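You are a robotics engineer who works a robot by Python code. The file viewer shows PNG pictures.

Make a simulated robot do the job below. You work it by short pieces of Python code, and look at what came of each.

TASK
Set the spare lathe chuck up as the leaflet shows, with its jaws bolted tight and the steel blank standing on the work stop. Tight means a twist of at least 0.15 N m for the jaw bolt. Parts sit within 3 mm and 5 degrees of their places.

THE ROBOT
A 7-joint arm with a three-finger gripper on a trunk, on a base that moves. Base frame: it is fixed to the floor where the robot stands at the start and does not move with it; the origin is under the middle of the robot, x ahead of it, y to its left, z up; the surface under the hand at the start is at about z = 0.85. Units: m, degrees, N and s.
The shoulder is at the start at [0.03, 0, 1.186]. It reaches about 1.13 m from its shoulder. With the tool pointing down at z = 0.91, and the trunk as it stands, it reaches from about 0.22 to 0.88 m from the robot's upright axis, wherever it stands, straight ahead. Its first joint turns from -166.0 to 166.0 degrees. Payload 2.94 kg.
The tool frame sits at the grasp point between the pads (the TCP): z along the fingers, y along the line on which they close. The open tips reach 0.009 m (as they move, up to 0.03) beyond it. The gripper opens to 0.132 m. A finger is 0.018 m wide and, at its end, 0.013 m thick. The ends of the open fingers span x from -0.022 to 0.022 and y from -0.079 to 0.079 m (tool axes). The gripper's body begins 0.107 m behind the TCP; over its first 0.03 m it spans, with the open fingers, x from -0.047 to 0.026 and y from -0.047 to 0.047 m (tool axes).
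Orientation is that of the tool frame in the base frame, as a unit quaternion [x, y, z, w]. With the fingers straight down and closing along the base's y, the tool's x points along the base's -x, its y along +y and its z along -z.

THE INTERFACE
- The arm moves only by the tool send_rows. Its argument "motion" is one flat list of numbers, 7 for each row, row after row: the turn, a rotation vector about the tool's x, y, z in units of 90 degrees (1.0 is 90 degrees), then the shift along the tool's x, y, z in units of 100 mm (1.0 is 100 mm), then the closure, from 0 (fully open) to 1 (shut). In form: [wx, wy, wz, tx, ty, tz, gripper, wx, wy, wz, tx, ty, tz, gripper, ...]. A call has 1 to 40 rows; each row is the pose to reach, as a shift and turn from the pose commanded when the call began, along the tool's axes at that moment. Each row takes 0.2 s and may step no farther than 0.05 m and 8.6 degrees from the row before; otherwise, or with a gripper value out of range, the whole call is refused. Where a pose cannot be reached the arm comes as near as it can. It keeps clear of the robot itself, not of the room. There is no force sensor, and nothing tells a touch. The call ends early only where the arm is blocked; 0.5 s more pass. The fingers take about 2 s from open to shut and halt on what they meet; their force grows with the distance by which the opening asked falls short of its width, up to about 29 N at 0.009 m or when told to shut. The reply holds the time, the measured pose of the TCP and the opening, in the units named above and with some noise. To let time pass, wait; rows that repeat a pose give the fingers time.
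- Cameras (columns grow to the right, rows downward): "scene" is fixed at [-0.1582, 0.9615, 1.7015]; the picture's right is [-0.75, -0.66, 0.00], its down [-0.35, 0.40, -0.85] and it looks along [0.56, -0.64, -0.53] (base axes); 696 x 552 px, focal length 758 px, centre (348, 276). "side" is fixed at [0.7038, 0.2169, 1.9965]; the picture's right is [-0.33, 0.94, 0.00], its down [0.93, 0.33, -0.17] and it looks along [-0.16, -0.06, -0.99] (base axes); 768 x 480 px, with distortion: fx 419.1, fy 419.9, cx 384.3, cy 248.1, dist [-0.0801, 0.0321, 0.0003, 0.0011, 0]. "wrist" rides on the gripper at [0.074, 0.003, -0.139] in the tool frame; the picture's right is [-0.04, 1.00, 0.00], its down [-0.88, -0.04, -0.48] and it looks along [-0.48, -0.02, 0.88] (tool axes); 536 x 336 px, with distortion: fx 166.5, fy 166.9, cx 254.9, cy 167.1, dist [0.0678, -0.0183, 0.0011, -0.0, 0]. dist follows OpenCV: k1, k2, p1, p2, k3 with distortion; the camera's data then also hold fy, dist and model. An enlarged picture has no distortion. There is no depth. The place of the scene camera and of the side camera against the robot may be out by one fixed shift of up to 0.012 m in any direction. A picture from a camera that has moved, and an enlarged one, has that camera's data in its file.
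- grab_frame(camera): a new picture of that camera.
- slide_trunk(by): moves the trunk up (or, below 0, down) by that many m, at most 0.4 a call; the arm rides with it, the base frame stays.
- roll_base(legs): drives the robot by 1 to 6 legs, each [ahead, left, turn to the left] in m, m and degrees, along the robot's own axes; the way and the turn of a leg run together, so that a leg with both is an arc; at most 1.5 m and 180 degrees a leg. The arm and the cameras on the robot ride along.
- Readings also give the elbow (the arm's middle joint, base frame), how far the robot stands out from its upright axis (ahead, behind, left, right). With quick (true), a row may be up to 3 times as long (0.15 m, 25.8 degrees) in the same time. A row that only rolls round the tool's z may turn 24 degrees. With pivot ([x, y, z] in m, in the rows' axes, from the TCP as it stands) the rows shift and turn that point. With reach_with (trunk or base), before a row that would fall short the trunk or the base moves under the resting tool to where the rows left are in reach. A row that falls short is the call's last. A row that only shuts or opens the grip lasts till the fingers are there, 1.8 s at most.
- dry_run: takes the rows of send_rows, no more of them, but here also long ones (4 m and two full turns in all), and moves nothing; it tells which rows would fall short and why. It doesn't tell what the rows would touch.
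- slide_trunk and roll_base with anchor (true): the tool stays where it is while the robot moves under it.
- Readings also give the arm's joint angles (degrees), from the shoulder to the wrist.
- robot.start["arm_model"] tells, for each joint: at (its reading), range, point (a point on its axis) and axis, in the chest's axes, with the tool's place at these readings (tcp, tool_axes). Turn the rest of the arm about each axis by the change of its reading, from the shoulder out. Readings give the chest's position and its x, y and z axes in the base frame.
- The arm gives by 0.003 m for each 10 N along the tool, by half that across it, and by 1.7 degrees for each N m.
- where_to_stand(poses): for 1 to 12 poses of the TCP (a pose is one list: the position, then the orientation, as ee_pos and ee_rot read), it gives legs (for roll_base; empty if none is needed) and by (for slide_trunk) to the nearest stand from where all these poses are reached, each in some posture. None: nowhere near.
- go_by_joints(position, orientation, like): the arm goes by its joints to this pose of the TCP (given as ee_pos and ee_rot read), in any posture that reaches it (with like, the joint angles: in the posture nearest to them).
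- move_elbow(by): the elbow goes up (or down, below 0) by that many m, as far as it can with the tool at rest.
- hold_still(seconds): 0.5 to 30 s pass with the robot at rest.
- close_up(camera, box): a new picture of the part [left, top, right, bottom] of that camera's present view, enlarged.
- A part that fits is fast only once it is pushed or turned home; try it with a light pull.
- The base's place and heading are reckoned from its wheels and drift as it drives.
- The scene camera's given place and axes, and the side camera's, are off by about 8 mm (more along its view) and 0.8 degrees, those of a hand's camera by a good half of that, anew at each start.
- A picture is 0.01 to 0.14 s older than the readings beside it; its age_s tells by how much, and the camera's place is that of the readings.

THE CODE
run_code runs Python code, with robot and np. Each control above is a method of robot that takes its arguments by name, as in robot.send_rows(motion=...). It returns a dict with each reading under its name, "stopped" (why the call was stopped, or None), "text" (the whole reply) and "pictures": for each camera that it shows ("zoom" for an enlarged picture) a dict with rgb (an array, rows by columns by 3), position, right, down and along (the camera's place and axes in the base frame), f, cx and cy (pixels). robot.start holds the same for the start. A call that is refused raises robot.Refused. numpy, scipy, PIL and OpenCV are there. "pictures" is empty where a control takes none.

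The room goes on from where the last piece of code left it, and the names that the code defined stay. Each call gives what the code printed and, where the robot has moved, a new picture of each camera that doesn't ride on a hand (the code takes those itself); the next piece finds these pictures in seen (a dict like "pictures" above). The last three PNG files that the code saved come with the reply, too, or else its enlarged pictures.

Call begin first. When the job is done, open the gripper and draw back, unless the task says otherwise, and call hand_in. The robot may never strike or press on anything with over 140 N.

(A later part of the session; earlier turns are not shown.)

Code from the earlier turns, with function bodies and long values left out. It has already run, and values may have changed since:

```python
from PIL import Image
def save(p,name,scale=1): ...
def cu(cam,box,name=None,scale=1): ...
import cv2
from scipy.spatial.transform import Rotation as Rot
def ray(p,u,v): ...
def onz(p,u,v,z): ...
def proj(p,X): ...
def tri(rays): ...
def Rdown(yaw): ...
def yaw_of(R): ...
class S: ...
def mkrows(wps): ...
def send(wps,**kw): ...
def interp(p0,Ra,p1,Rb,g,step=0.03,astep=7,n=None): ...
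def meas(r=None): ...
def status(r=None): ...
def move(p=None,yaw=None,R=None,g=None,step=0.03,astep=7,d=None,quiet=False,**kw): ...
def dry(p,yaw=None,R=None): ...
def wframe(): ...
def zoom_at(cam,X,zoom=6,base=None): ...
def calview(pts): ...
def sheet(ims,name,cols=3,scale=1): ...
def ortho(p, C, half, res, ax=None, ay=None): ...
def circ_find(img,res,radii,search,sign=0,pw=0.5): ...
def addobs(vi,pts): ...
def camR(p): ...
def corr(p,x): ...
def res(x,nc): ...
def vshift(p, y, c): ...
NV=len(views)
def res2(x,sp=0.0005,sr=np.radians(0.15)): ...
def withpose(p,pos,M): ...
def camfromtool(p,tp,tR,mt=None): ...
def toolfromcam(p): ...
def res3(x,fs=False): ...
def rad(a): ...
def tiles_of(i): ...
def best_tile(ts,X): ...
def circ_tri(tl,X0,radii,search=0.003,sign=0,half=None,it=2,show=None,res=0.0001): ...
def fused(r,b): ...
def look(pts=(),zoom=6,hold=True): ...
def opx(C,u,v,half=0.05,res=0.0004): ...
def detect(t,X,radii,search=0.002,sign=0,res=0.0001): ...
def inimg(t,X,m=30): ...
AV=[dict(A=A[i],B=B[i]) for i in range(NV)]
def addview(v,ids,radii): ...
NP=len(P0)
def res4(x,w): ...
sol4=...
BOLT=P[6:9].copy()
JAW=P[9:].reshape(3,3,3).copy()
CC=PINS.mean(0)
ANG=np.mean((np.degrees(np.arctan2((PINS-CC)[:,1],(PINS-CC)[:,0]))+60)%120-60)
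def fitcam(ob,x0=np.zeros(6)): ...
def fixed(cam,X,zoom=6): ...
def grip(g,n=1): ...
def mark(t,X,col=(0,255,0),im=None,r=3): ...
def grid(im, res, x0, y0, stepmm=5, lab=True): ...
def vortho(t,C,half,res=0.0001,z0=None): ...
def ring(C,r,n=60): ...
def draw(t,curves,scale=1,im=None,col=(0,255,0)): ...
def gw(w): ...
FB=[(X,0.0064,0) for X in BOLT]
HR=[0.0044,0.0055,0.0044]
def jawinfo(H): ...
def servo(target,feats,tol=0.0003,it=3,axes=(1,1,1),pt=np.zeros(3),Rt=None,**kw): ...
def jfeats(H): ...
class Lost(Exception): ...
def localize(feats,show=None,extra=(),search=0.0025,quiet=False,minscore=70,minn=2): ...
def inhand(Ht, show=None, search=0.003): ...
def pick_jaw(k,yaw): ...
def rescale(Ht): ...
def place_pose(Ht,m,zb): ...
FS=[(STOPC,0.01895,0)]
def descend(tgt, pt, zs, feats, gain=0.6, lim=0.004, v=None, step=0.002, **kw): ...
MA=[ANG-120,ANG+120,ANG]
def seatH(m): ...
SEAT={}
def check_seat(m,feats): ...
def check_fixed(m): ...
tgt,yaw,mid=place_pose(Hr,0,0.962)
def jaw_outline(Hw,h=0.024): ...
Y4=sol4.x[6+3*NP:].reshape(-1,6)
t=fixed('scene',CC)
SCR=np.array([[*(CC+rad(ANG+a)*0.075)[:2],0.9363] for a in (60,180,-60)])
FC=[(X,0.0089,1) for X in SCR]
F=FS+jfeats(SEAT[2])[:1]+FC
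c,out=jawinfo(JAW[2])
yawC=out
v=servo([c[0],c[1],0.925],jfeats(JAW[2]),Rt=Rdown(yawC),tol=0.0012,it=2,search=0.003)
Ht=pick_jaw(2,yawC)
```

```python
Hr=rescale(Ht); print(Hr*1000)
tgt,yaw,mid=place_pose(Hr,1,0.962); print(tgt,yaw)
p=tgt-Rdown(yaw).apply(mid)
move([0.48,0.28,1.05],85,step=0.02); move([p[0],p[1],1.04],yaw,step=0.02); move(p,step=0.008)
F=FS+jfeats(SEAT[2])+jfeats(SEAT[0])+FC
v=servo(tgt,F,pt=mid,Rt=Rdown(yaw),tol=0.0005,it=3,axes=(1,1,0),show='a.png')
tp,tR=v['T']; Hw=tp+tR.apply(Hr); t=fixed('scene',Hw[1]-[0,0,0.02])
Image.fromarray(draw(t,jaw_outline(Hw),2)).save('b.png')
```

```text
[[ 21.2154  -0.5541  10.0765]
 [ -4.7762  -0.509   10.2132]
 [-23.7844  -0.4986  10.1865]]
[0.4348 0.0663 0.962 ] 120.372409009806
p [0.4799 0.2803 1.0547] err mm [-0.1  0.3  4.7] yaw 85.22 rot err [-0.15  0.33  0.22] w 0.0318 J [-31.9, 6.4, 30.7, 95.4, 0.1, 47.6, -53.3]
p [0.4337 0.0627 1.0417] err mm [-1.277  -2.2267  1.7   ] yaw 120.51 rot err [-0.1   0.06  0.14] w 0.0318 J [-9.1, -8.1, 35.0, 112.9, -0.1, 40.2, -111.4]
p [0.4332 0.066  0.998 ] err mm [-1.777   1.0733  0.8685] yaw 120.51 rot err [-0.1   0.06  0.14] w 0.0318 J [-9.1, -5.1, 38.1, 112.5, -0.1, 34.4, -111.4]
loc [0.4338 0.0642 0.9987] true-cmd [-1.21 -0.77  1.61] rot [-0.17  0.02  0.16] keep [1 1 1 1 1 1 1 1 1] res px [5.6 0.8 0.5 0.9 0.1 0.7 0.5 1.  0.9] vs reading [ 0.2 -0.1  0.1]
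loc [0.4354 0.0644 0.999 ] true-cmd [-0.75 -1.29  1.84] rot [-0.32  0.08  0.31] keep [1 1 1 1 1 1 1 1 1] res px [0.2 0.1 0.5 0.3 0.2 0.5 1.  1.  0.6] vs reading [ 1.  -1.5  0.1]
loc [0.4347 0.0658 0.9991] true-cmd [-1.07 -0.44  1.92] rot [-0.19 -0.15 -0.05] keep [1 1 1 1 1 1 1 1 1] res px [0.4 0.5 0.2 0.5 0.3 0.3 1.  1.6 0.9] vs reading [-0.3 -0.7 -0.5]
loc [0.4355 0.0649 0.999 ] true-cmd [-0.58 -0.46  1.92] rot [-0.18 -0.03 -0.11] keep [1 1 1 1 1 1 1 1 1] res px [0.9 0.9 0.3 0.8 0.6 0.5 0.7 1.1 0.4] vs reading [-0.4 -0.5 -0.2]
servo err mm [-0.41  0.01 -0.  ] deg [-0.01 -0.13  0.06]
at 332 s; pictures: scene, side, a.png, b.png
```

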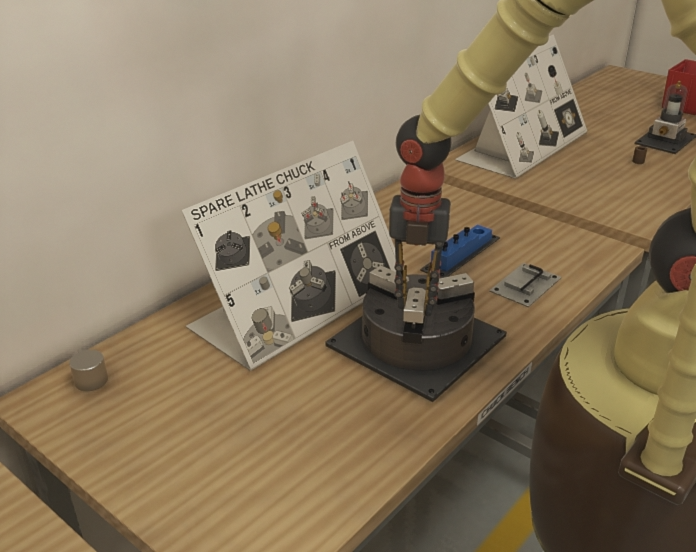

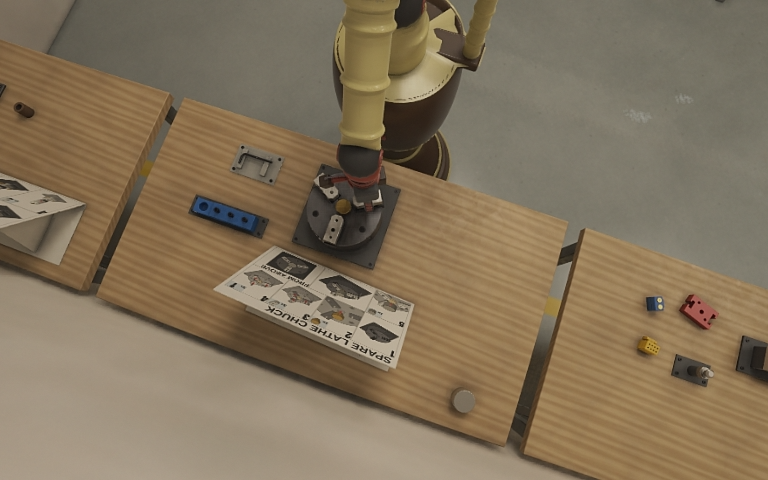

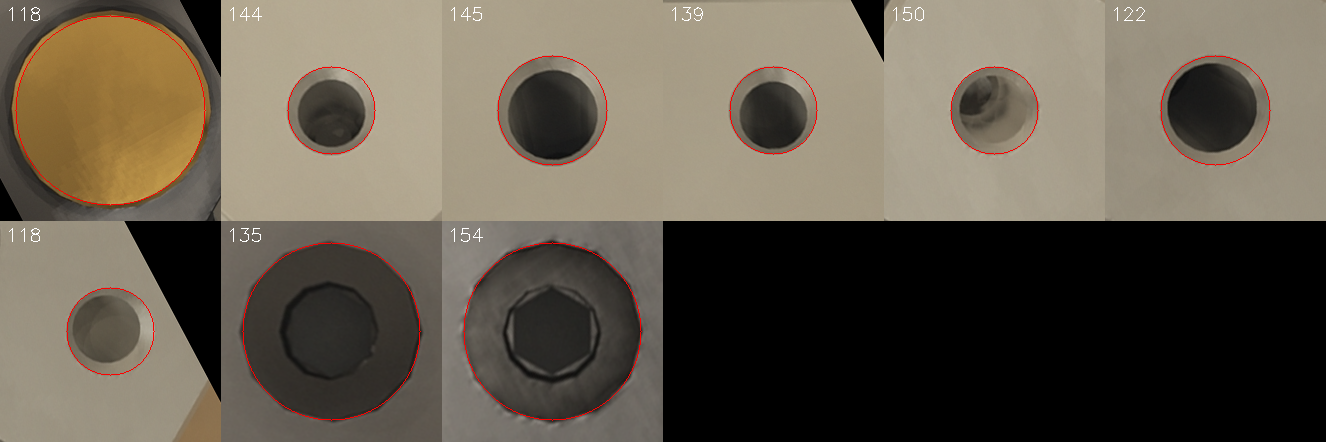

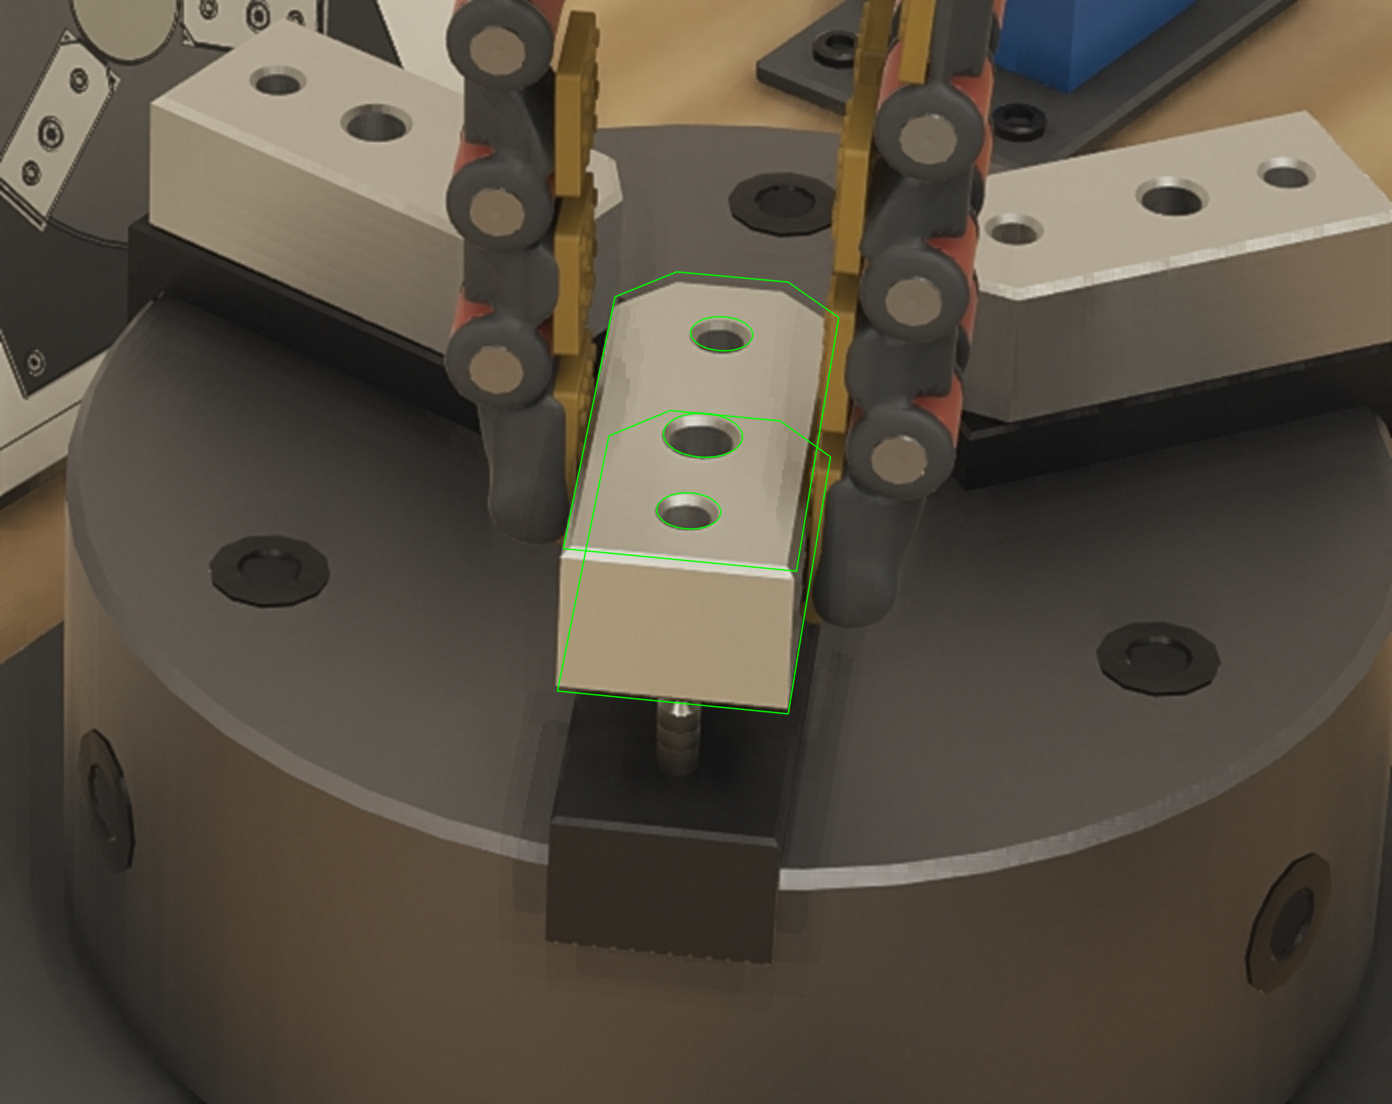

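```python
v=descend(tgt,mid,[0.960,0.957,0.954,0.950,0.947,0.944,0.942],F,v=v)
inhand(Ht)
tp,tR=v['T']; zb=(tp+tR.apply(mid))[2]
if zb<0.9465:
    move(d=[0,0,0.002]); grip(gw(0.05),2); move(d=[0,0,0.07],step=0.01)
    move([0.50,-0.14,1.06],30); move([BOLT[0][0],BOLT[0][1],1.02],-60)
    for m in range(3): SEAT[m]=check_fixed(m)
save(fixed('scene',CC,5),'b.png',2)
```

```text
z want 0.9600 is 0.9609 side err [ 0.35 -0.18] true-cmd [-0.4 -0.6  1.9] rot [-0.16 -0.06 -0.12] w 0.0318
z want 0.9570 is 0.9579 side err [-0.87  0.35] true-cmd [-1.4 -0.2  1.9] rot [-0.15 -0.07 -0.12] w 0.0318
z want 0.9540 is 0.9547 side err [0.34 0.24] true-cmd [-0.7 -0.1  1.7] rot [-0.16 -0.02 -0.1 ] w 0.0318
z want 0.9500 is 0.9503 side err [0.11 0.14] true-cmd [-0.8 -0.1  1.3] rot [-0.15 -0.09 -0.1 ] w 0.0318
z want 0.9470 is 0.9475 side err [ 0.49 -0.29] true-cmd [-0.3 -0.4  1.5] rot [-0.13 -0.03 -0.11] w 0.0318
z want 0.9440 is 0.9455 side err [ 0.27 -0.47] true-cmd [-0.3 -0.7  2.5] rot [-0.31 -0.13 -0.17] w 0.0318
z want 0.9420 is 0.9454 side err [ 0.36 -0.48] true-cmd [-0.2 -1.   4.4] rot [-0.3  -0.34 -0.14] w 0.0318
held up
in hand mm [[21.23, -0.55, 10.03], [-4.75, -0.51, 10.17], [-23.75, -0.5, 10.14]] spacing 44.99 scores [213. 260. 257.]
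p [0.4353 0.0651 0.9809] err mm [-0.0814 -0.4039  2.7656] yaw 120.25 rot err [-0.24 -0.25 -0.17] w 0.0318 J [-9.0, -3.4, 39.4, 111.9, 0.1, 32.0, -111.4]
g 0.6212121212121212 w 0.05 t 342.4
p [0.4352 0.0667 1.0489] err mm [-0.1814  1.1961  0.7656] yaw 120.25 rot err [-0.29 -0.1  -0.17] w 0.05 J [-9.3, -8.5, 34.3, 112.7, 0.0, 41.2, -111.0]
p [ 0.4986 -0.1381  1.0621] err mm [-1.4  1.9  2.1] yaw 30.02 rot err [0.   0.   0.02] w 0.05 J [16.6, 0.7, 31.6, 101.6, 0.1, 45.9, -46.7]
p [ 0.5797 -0.2382  1.0214] err mm [0.2567 1.3265 1.4   ] yaw -60.16 rot err [-0.16 -0.04 -0.16] w 0.05 J [23.6, 17.0, 29.2, 85.4, 0.0, 48.0, 36.5]
[ 0.4463 -0.0276  0.9702] [-0.39  0.01  0.25] [0.1 0.1]
[ 0.4334 -0.0502  0.9702] [-0.38  0.01  0.25] [0.1 0.1]
[ 0.424  -0.0667  0.9702] [-0.38  0.02  0.25] [0.13 0.13]
[0.4463 0.0466 0.9702] [ 0.15 -0.27  0.22] [0.07 0.07]
[0.4332 0.0691 0.9701] [ 0.19 -0.23  0.14] [0.1 0.1]
[0.4236 0.0855 0.9702] [ 0.23 -0.2   0.2 ] [0.14 0.14]
[0.511  0.0099 0.9703] [ 0.1  -0.19  0.29] [0.03 0.03]
[0.537  0.01   0.9703] [ 0.14 -0.25  0.27] [0. 0.]
[0.556  0.0101 0.9703] [ 0.09 -0.29  0.34] [0.03 0.03]
at 351 s; pictures: scene, side, b.png
```

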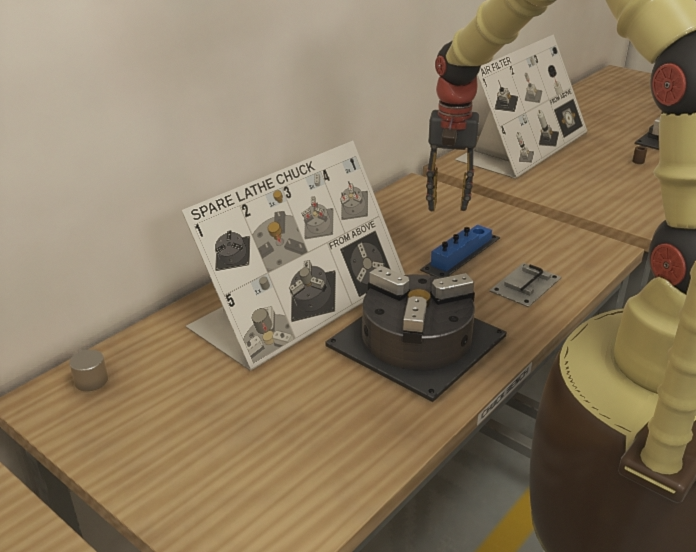

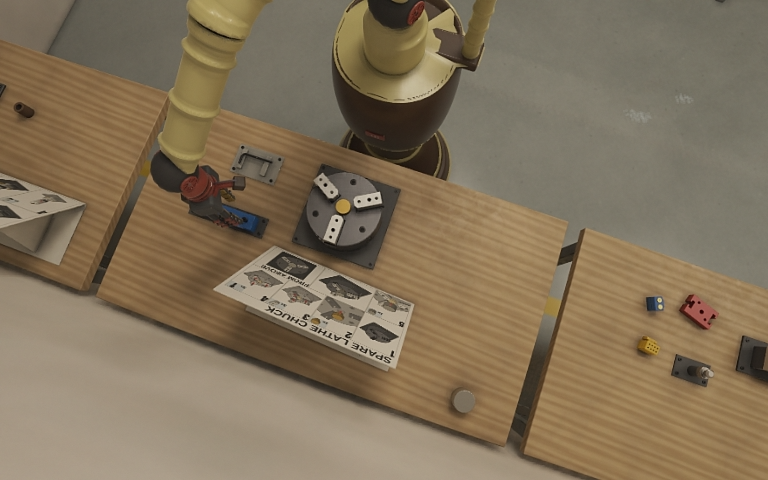

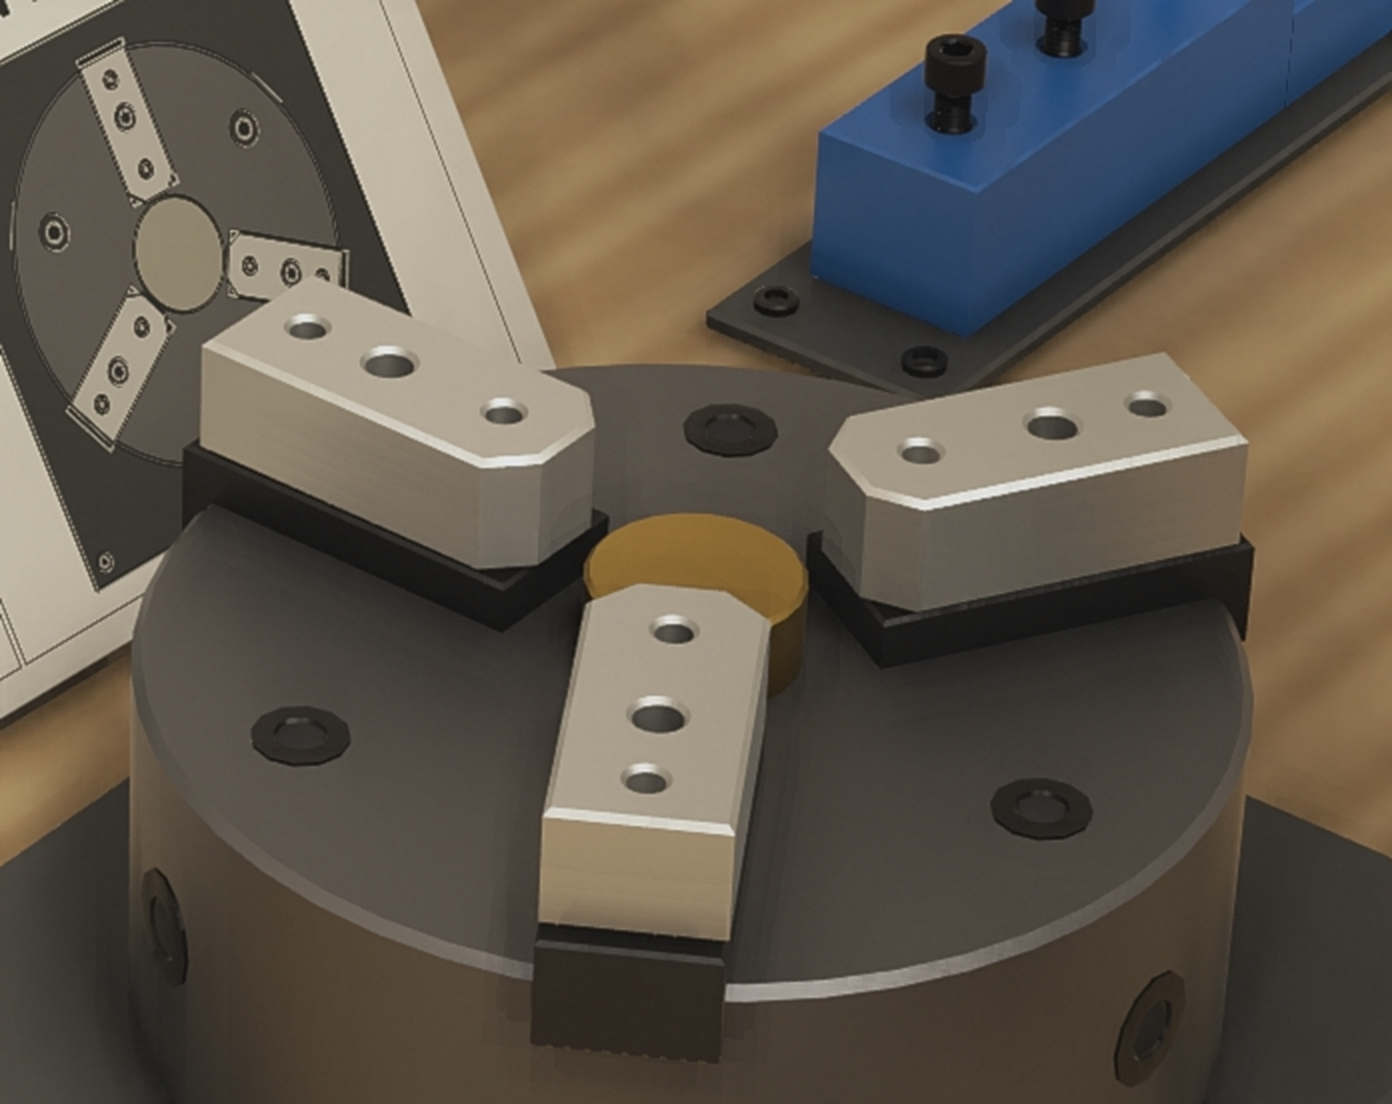

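```python
grip(gw(0.030))
yb=90+ANG
B=BOLT[0]
move([B[0],B[1],1.0],yb); move([B[0],B[1],0.955],step=0.015)
v=servo([B[0],B[1],0.955],FB,Rt=Rdown(yb),tol=0.001,it=2,show='a.png')
move(d=[0,0,0.9305-0.955],step=0.005)
v=servo([B[0],B[1],0.9305],FB,Rt=Rdown(yb),tol=0.0005,it=3,show='a.png')
save(fixed('scene',B),'b.png',1.5); save(v['tiles'][0],'c.png',2)
```

```text
g 0.7727272727272727 w 0.0296 t 352.4
p [ 0.5787 -0.239   1.0017] err mm [-0.7433  0.5265  1.7   ] yaw 90.65 rot err [-0.16  0.32  0.27] w 0.0296 J [23.6, 18.4, 30.1, 85.1, -0.1, 46.4, -114.1]
p [ 0.5794 -0.2385  0.9559] err mm [-0.0433  1.0265  0.9   ] yaw 90.49 rot err [-0.    0.16  0.1 ] w 0.0296 J [23.7, 21.3, 32.0, 84.5, -0.1, 42.1, -114.0]
loc [ 0.5782 -0.2407  0.9565] true-cmd [-1.2  -1.13  1.53] rot [0.04 0.29 0.05] keep [1 1 1] res px [0.5 0.5 0.2] vs reading [0.4 0.1 0.7]
loc [ 0.5801 -0.2395  0.9548] true-cmd [-0.53 -1.11  1.37] rot [-0.03 -0.1   0.04] keep [1 1 1] res px [0.1 0.  0.1] vs reading [-0.  -0.7  0.4]
loc [ 0.5788 -0.2391  0.956 ] true-cmd [-1.17 -0.67  2.41] rot [0.09 0.25 0.02] keep [1 1 1] res px [0.4 0.4 0.3] vs reading [-0.6 -0.1  0.7]
servo err mm [ 0.64 -0.44 -1.04] deg [-0.12 -0.35  0.01]
p [ 0.5805 -0.2385  0.9284] err mm [ 0.5269 -0.0876 -0.7264] yaw 90.32 rot err [ 0.13  0.23 -0.02] w 0.0296 J [23.5, 23.6, 32.9, 83.6, -0.1, 40.1, -113.8]
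loc [ 0.5799 -0.239   0.931 ] true-cmd [-0.04 -0.58  1.85] rot [0.13 0.28 0.01] keep [1 1 1] res px [0.2 0.3 0.3] vs reading [0.7 0.  0.5]
loc [ 0.5789 -0.2391  0.931 ] true-cmd [-0.54 -0.11  2.33] rot [ 0.21  0.01 -0.04] keep [1 1 1] res px [0.1 0.2 0.3] vs reading [ 0.3 -1.   0.7]
loc [ 0.579  -0.2401  0.9304] true-cmd [-1.01 -0.64  2.19] rot [ 0.01  0.18 -0.  ] keep [1 1 1] res px [0.3 0.2 0.1] vs reading [ 0.1 -0.2 -0. ]
loc [ 0.5796 -0.2389  0.9303] true-cmd [-0.86  0.04  2.01] rot [ 0.21 -0.   -0.03] keep [1 1 1] res px [0.1 0.3 0.3] vs reading [ 0.  -0.5  0.3]
servo err mm [-0.15 -0.67  0.19] deg [-0.2   0.18  0.03]
at 367 s; pictures: scene, side, a.png, b.png, c.png
```

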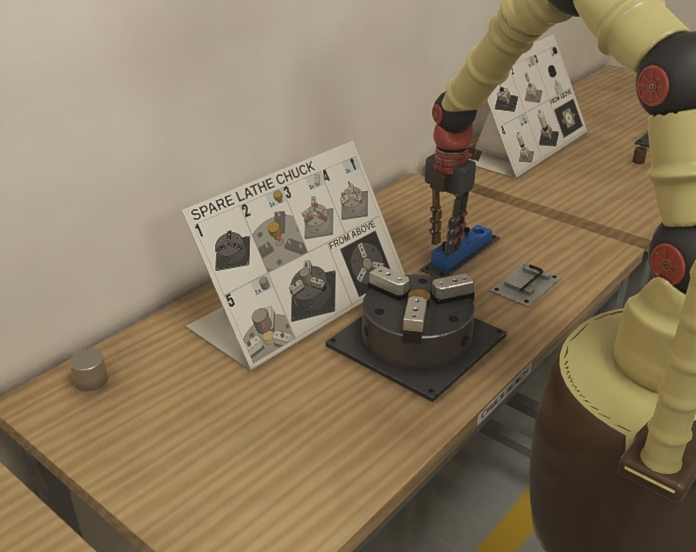

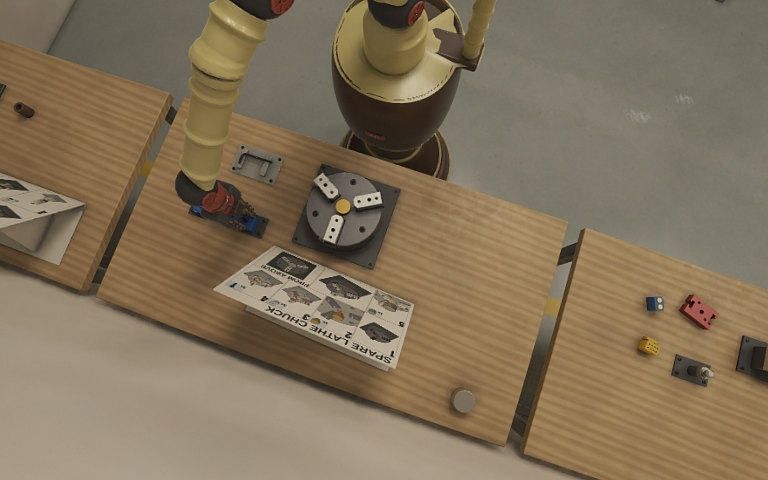

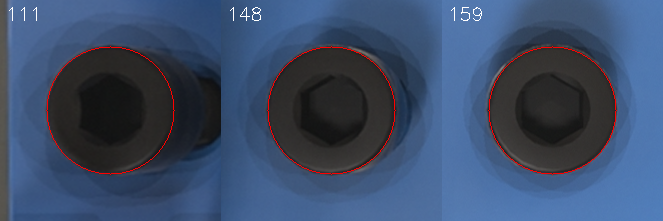

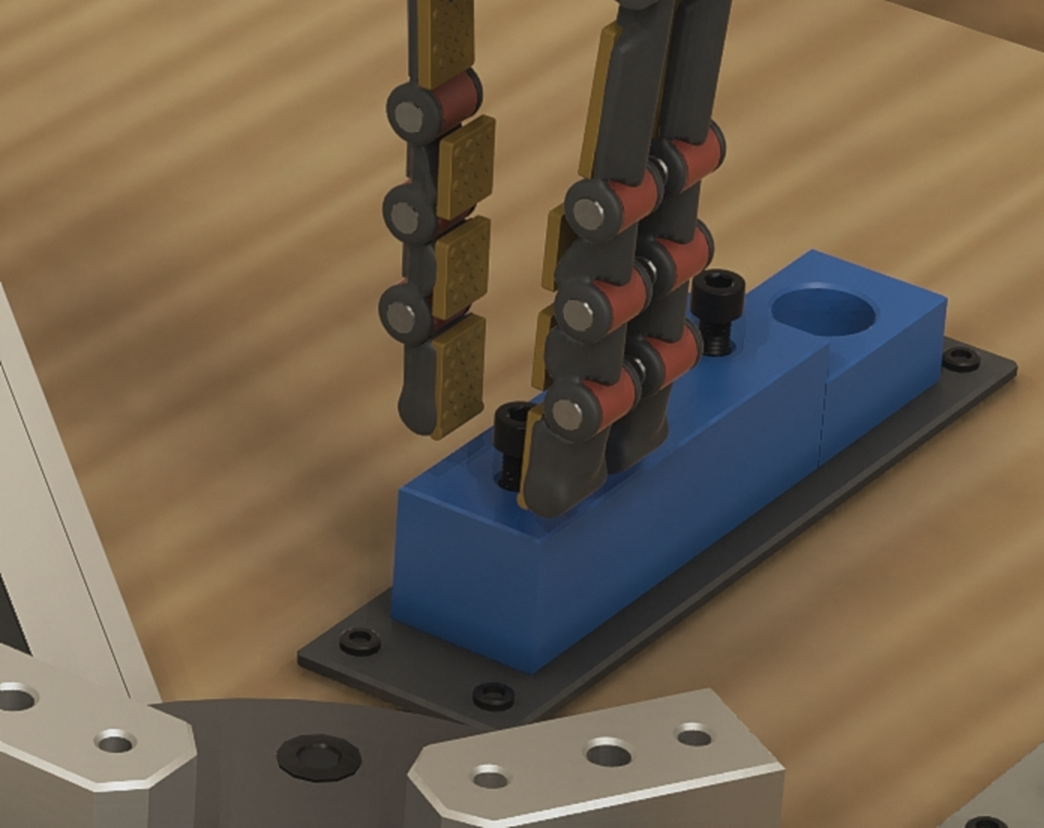

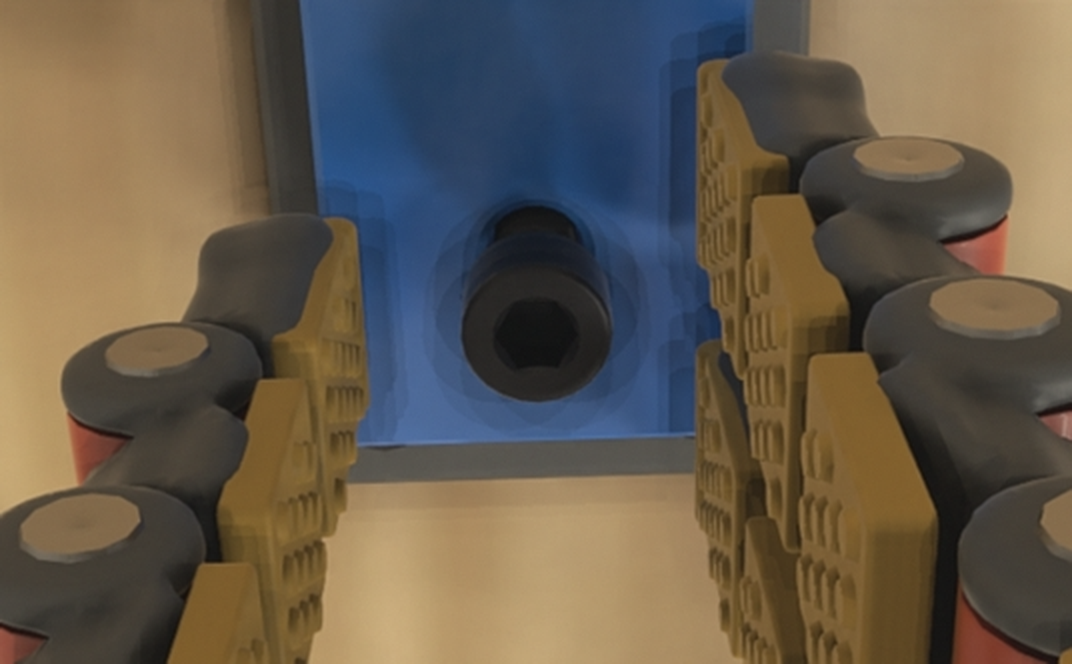

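```python
grip(gw(0.017)); grip(1.0,2)
v=localize(FB[1:],extra=[B]); Tg=v['T']; head_t=Tg[1].inv().apply(B-Tg[0]); print(head_t*1000)
a=v['tiles'][-1]
move(d=[0,0,0.045],step=0.004); move(d=[0,0,0.03],step=0.01)
v=localize(FB[1:],extra=[S.p+S.R.apply(head_t)]); tp,tR=v['T']
def bolt_curves(top,ax,L=0.038): return [ring(top,0.0064),ring(top+ax*0.008,0.0065),ring(top+ax*L,0.004)]
cv=bolt_curves(tp+tR.apply(head_t),tR.apply([0,0,1]))
sheet([a['rgb'],draw(v['tiles'][-1],cv)],'a.png',cols=2,scale=1.5)
Image.fromarray(draw(fixed('scene',tp-[0,0,0.03]),cv,2)).save('b.png')
```

```text
g 0.8712121212121212 w 0.0164 t 367.3
g 1.0 w 0.0111 t 368.5
loc [ 0.5798 -0.2385  0.9306] true-cmd [-0.68  0.35  2.32] rot [ 0.29  0.17 -0.04] keep [1 1] res px [0.2 0.3] vs reading [ 0.8 -0.1  0. ]
[ 1.0796  0.3444 19.3696]
p [ 0.5797 -0.2376  0.9746] err mm [-0.7559  1.2868  1.2932] yaw 90.32 rot err [ 0.34  0.18 -0.06] w 0.0111 J [23.6, 20.0, 31.2, 84.8, 0.5, 43.8, -114.3]
p [ 0.5798 -0.2375  1.0059] err mm [-0.6559  1.3868  2.5932] yaw 90.32 rot err [ 0.34  0.18 -0.06] w 0.0111 J [23.6, 18.2, 29.9, 85.1, 0.4, 46.6, -114.3]
loc [ 0.5794 -0.2381  1.0052] true-cmd [-1.07  0.76  1.94] rot [ 0.34  0.19 -0.02] keep [1 1] res px [0. 0.] vs reading [-0.   0.6  0. ]
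at 373 s; pictures: scene, side, a.png, b.png
```

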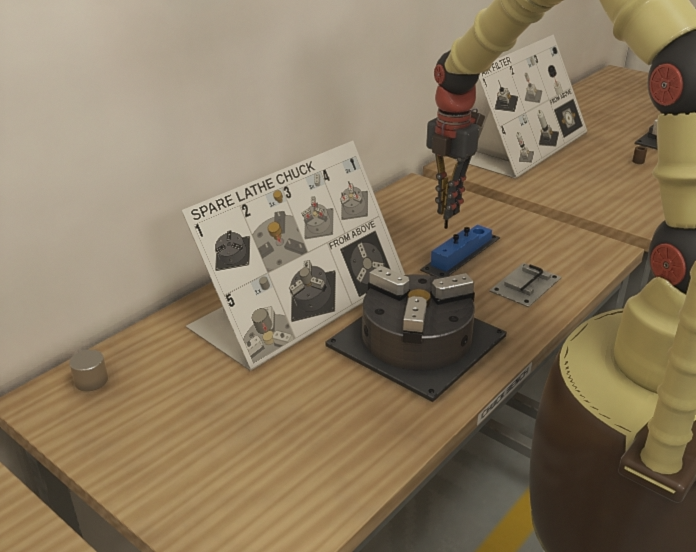

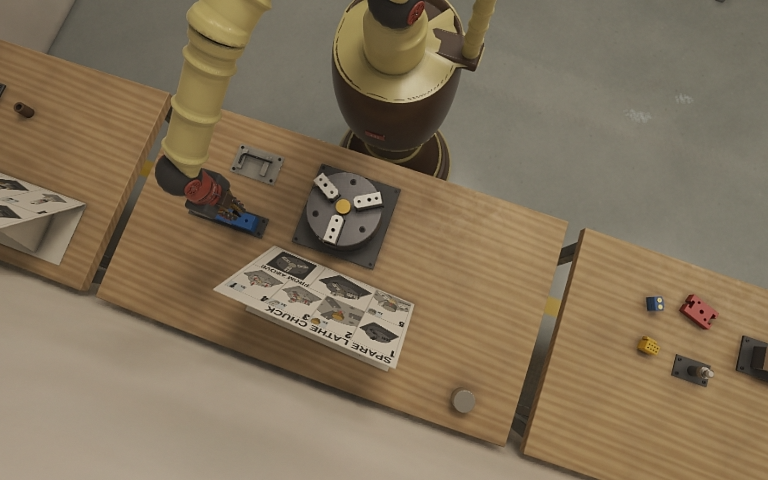

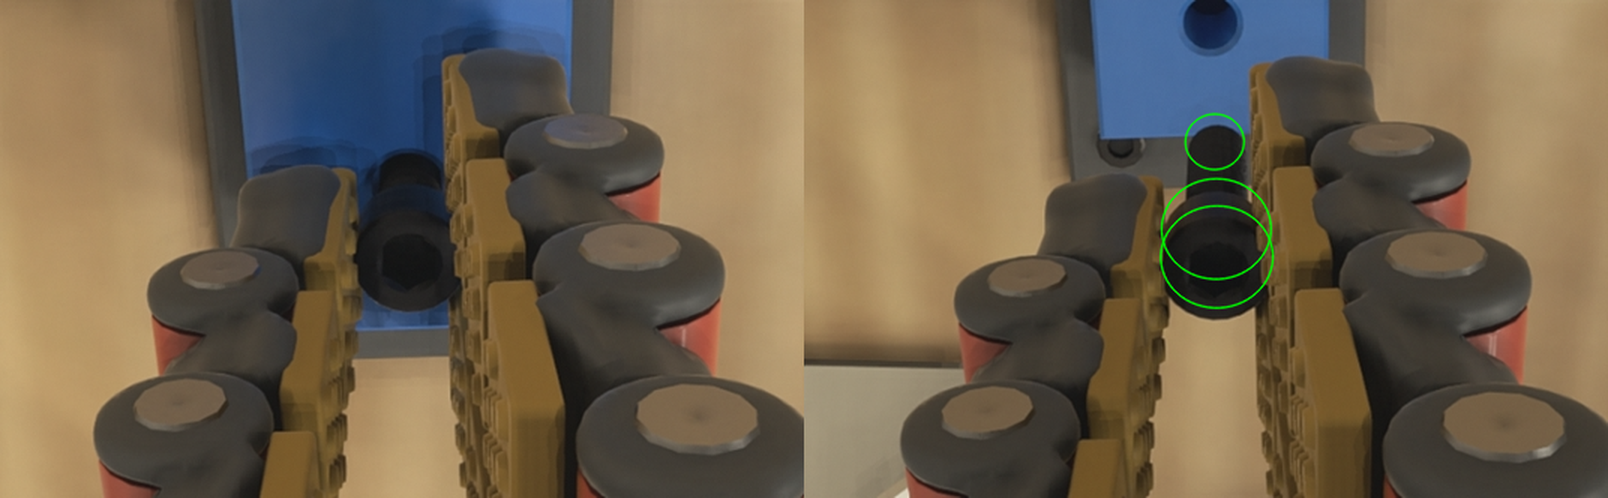

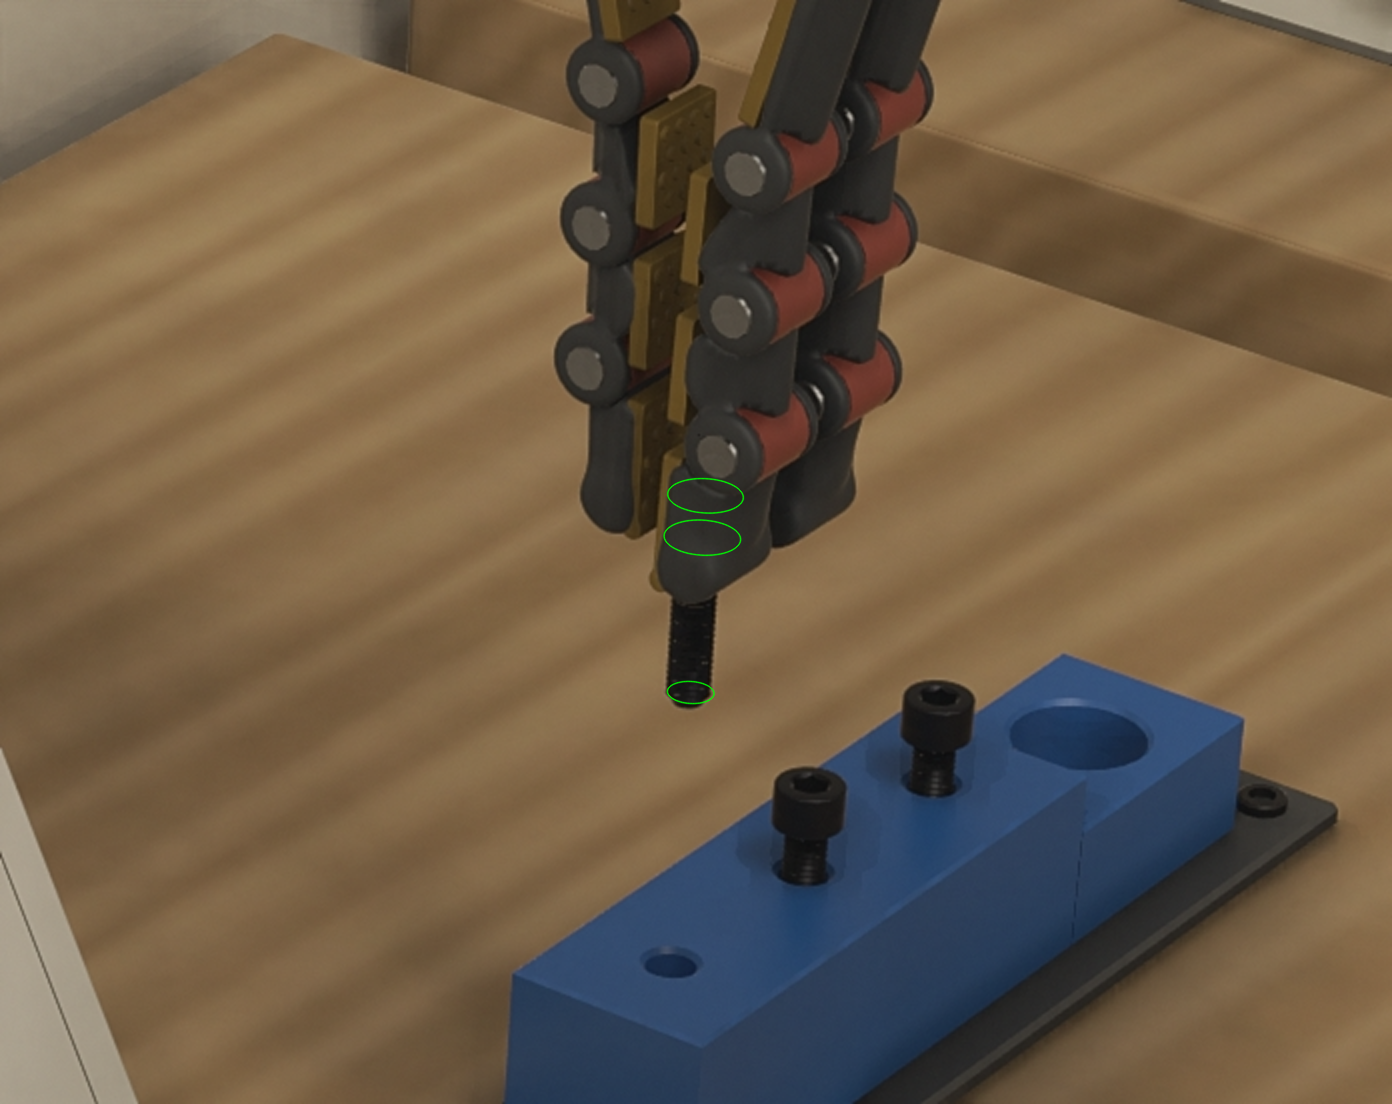

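```python
def head_in_hand(ht,show=None):
    v=look([S.p+S.R.apply(ht)]); tp,tR=v['T']; t=v['tiles'][0]
    im,G=ortho(t,tp+tR.apply(ht),0.011,0.0001,tR.apply([0,1,0]),tR.apply([-1,0,0]))
    im=np.clip((im/255.)**0.5*255*1.3,0,255).astype('uint8')
    b=circ_find(im,0.0001,[0.0064],0.003); h=tR.inv().apply(G[b[2],b[1]]-tp)
    if show:
        cv2.circle(im,(int(b[1]),int(b[2])),64,(255,0,0),1); Image.fromarray(im).resize((663,663),Image.LANCZOS).save(show)
    print('head in hand',(h*1000).round(2),'score %.0f'%b[0]); return h
head_t=head_in_hand(head_t,'a.png')
HOLE=[np.array([*(CC+rad(MA[m])*0.069)[:2],0.9702]) for m in range(3)]
ZJT=0.9702
FALL=FS+FC+[(SEAT[m][j],HR[j],0) for m in range(3) for j in (0,2)]
m=2; tip_t=head_t+[0,0,0.040]; y0=150
tgt=SEAT[m][1].copy(); tgt[2]=ZJT+0.004
p=tgt-Rdown(y0).apply(tip_t)
move([0.55,-0.2,1.07],110,step=0.02); move([p[0],p[1],1.07],y0,step=0.02); move(p,step=0.008)
v=servo(tgt,FALL,pt=tip_t,Rt=Rdown(y0),tol=0.0005,it=3,axes=(1,1,0),extra=[tgt])
tp,tR=v['T']; cv=bolt_curves(tp+tR.apply(head_t),tR.apply([0,0,1]),0.039)+[ring(SEAT[m][1],0.0055)]
Image.fromarray(draw(v['tiles'][-1],cv,2)).save('b.png')
Image.fromarray(draw(fixed('scene',tgt),cv,3)[400:1200,600:1500]).save('c.png')
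```

```text
head in hand [-0.32  0.24 19.37] score 138
p [ 0.5521 -0.199   1.0722] err mm [2.1 1.  2.2] yaw 109.79 rot err [ 0.26  0.38 -0.21] w 0.0111 J [21.1, 9.3, 28.6, 91.0, 0.1, 51.3, -131.0]
p [0.5375 0.0124 1.0711] err mm [0.0632 2.3264 1.1   ] yaw 149.87 rot err [ 0.    0.   -0.13] w 0.0111 J [-1.3, 2.4, 30.6, 98.7, -0.1, 48.0, -148.6]
p [0.5374 0.0115 1.0343] err mm [-0.0368  1.4264  0.7304] yaw 149.87 rot err [-0.14 -0.08 -0.13] w 0.0111 J [-1.2, 4.3, 32.7, 99.0, -0.1, 43.7, -148.7]
loc [0.5369 0.0102 1.0343] true-cmd [-0.54  0.11  0.78] rot [-0.08 -0.03 -0.1 ] keep [0 0 0 1 1 1 0 1 0 1] res px [0.6 0.3 0.2 0.3 0.6] vs reading [ 0.5 -0.  -0. ]
loc [0.5378 0.0098 1.0351] true-cmd [-0.18 -0.24  1.52] rot [-0.11 -0.04 -0.1 ] keep [0 0 0 1 1 1 0 1 0 1] res px [0.6 0.1 0.2 0.3 0.5] vs reading [0.  0.2 0.2]
loc [0.5371 0.0106 1.0347] true-cmd [-0.56  0.27  1.12] rot [-0.25 -0.11 -0.18] keep [0 0 0 1 1 1 0 1 0 1] res px [0.6 0.1 0.2 0.2 0.4] vs reading [-0.1  0.4  0.2]
servo err mm [ 0.32 -0.37 -0.  ] deg [0.14 0.06 0.08]
at 383 s; pictures: scene, side, a.png, b.png, c.png
```

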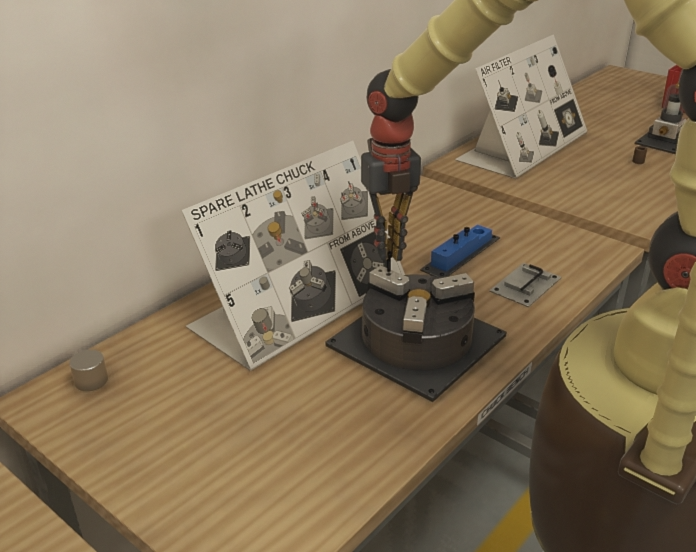

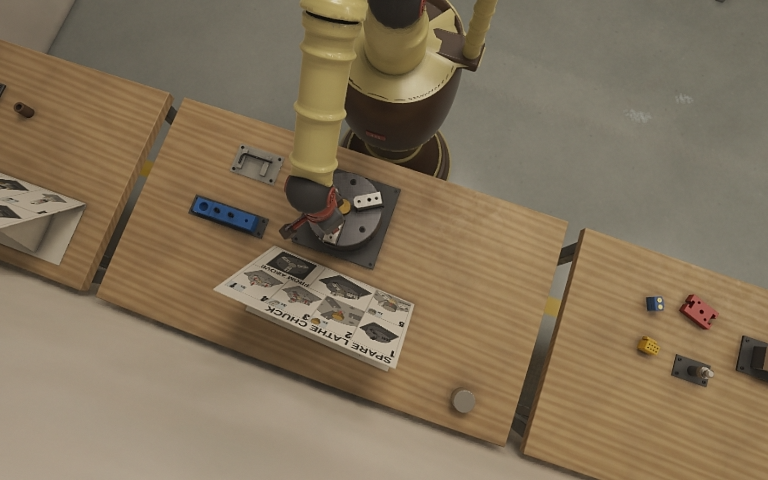

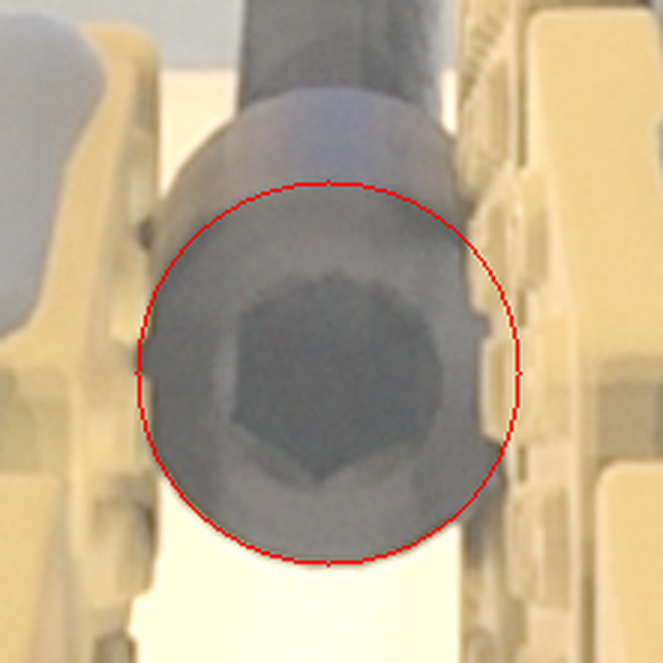

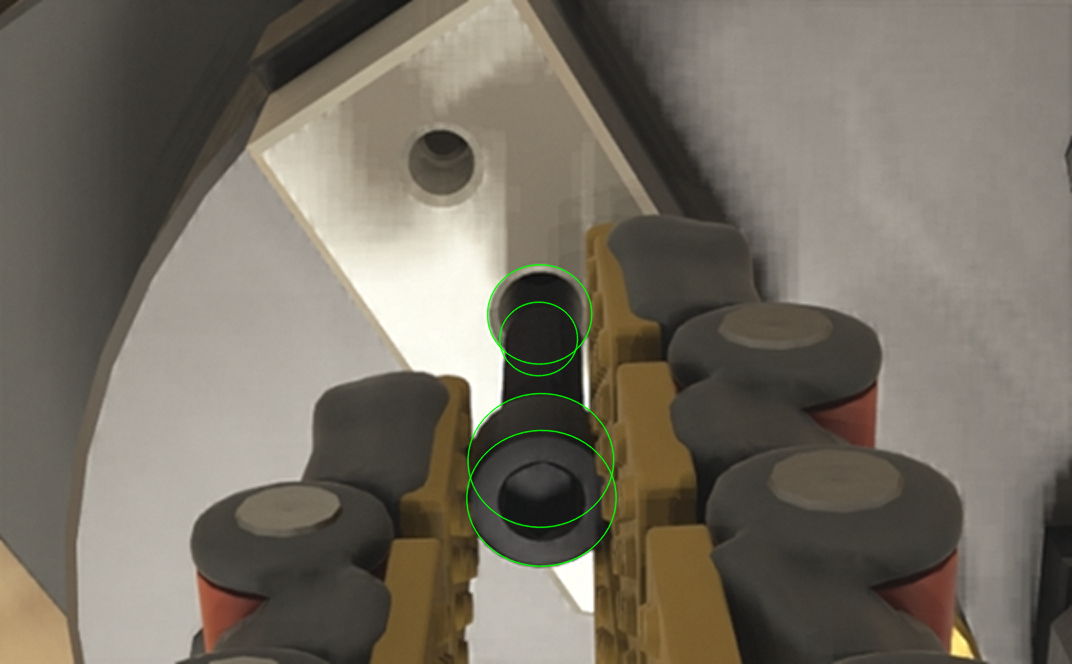

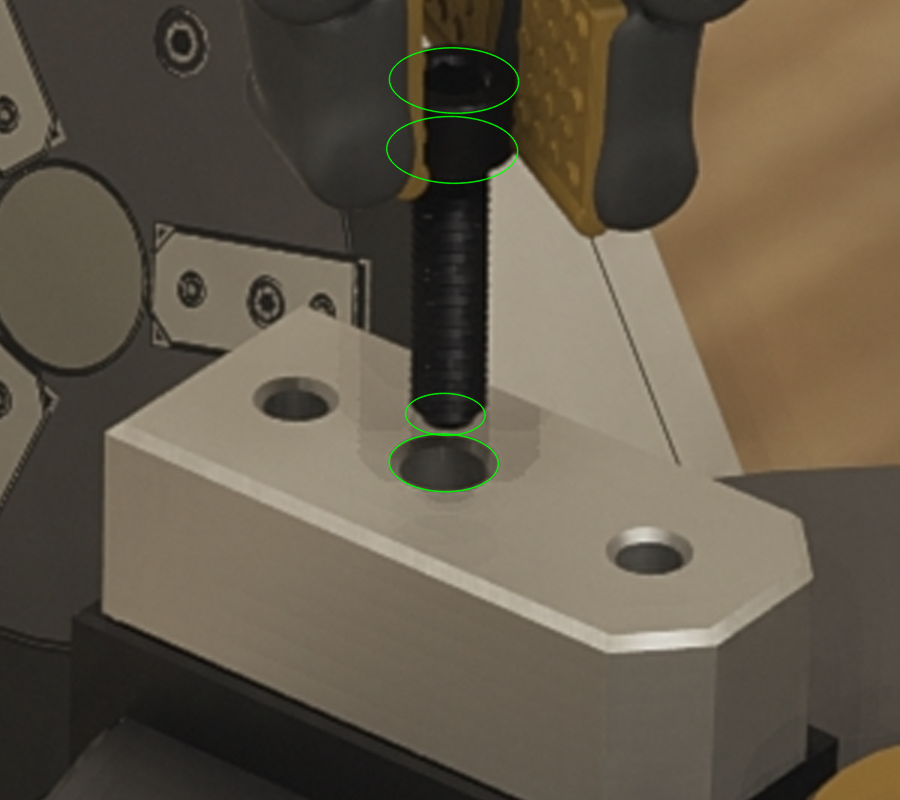

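```python
v=descend(tgt,tip_t,[0.971,0.967,0.960,0.953,0.948,0.946,0.944,0.9425,0.941],FALL,v=v,lim=0.003)
head_in_hand(head_t)
Image.fromarray(draw(fixed('scene',tgt),[],3)[400:1200,600:1500]).save('c.png')
```

```text
z want 0.9710 is 0.9721 side err [ 0.68 -0.3 ] true-cmd [ 0.3 -0.2  2.1] rot [-0.25 -0.02 -0.21] w 0.0111
z want 0.9670 is 0.9683 side err [-1.22 -0.45] true-cmd [-1.3 -0.6  2.3] rot [-0.19 -0.12 -0.19] w 0.0111
z want 0.9600 is 0.9613 side err [ 0.01 -0.07] true-cmd [-0.7 -0.4  2.3] rot [-0.24 -0.05 -0.19] w 0.0111
z want 0.9530 is 0.9544 side err [-0.37  0.72] true-cmd [-1.1  0.4  2.4] rot [-0.27 -0.08 -0.17] w 0.0111
z want 0.9480 is 0.9490 side err [ 0.03 -0.35] true-cmd [-0.9 -0.3  2. ] rot [-0.24 -0.1  -0.19] w 0.0111
z want 0.9460 is 0.9463 side err [ 0.23 -0.18] true-cmd [-0.7 -0.4  1.3] rot [-0.22 -0.08 -0.17] w 0.0111
z want 0.9440 is 0.9449 side err [ 0.02 -0.26] true-cmd [-0.8 -0.5  1.9] rot [-0.28 -0.07 -0.18] w 0.0111
z want 0.9425 is 0.9426 side err [0.01 0.34] true-cmd [-0.7 -0.1  1.1] rot [-0.21  0.02 -0.19] w 0.0111
z want 0.9410 is 0.9427 side err [0.1  0.36] true-cmd [-0.6  0.1  2.7] rot [-0.22  0.01 -0.19] w 0.0111
head in hand [-0.32  0.34 19.37] score 117
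at 396 s; pictures: scene, side, c.png
```

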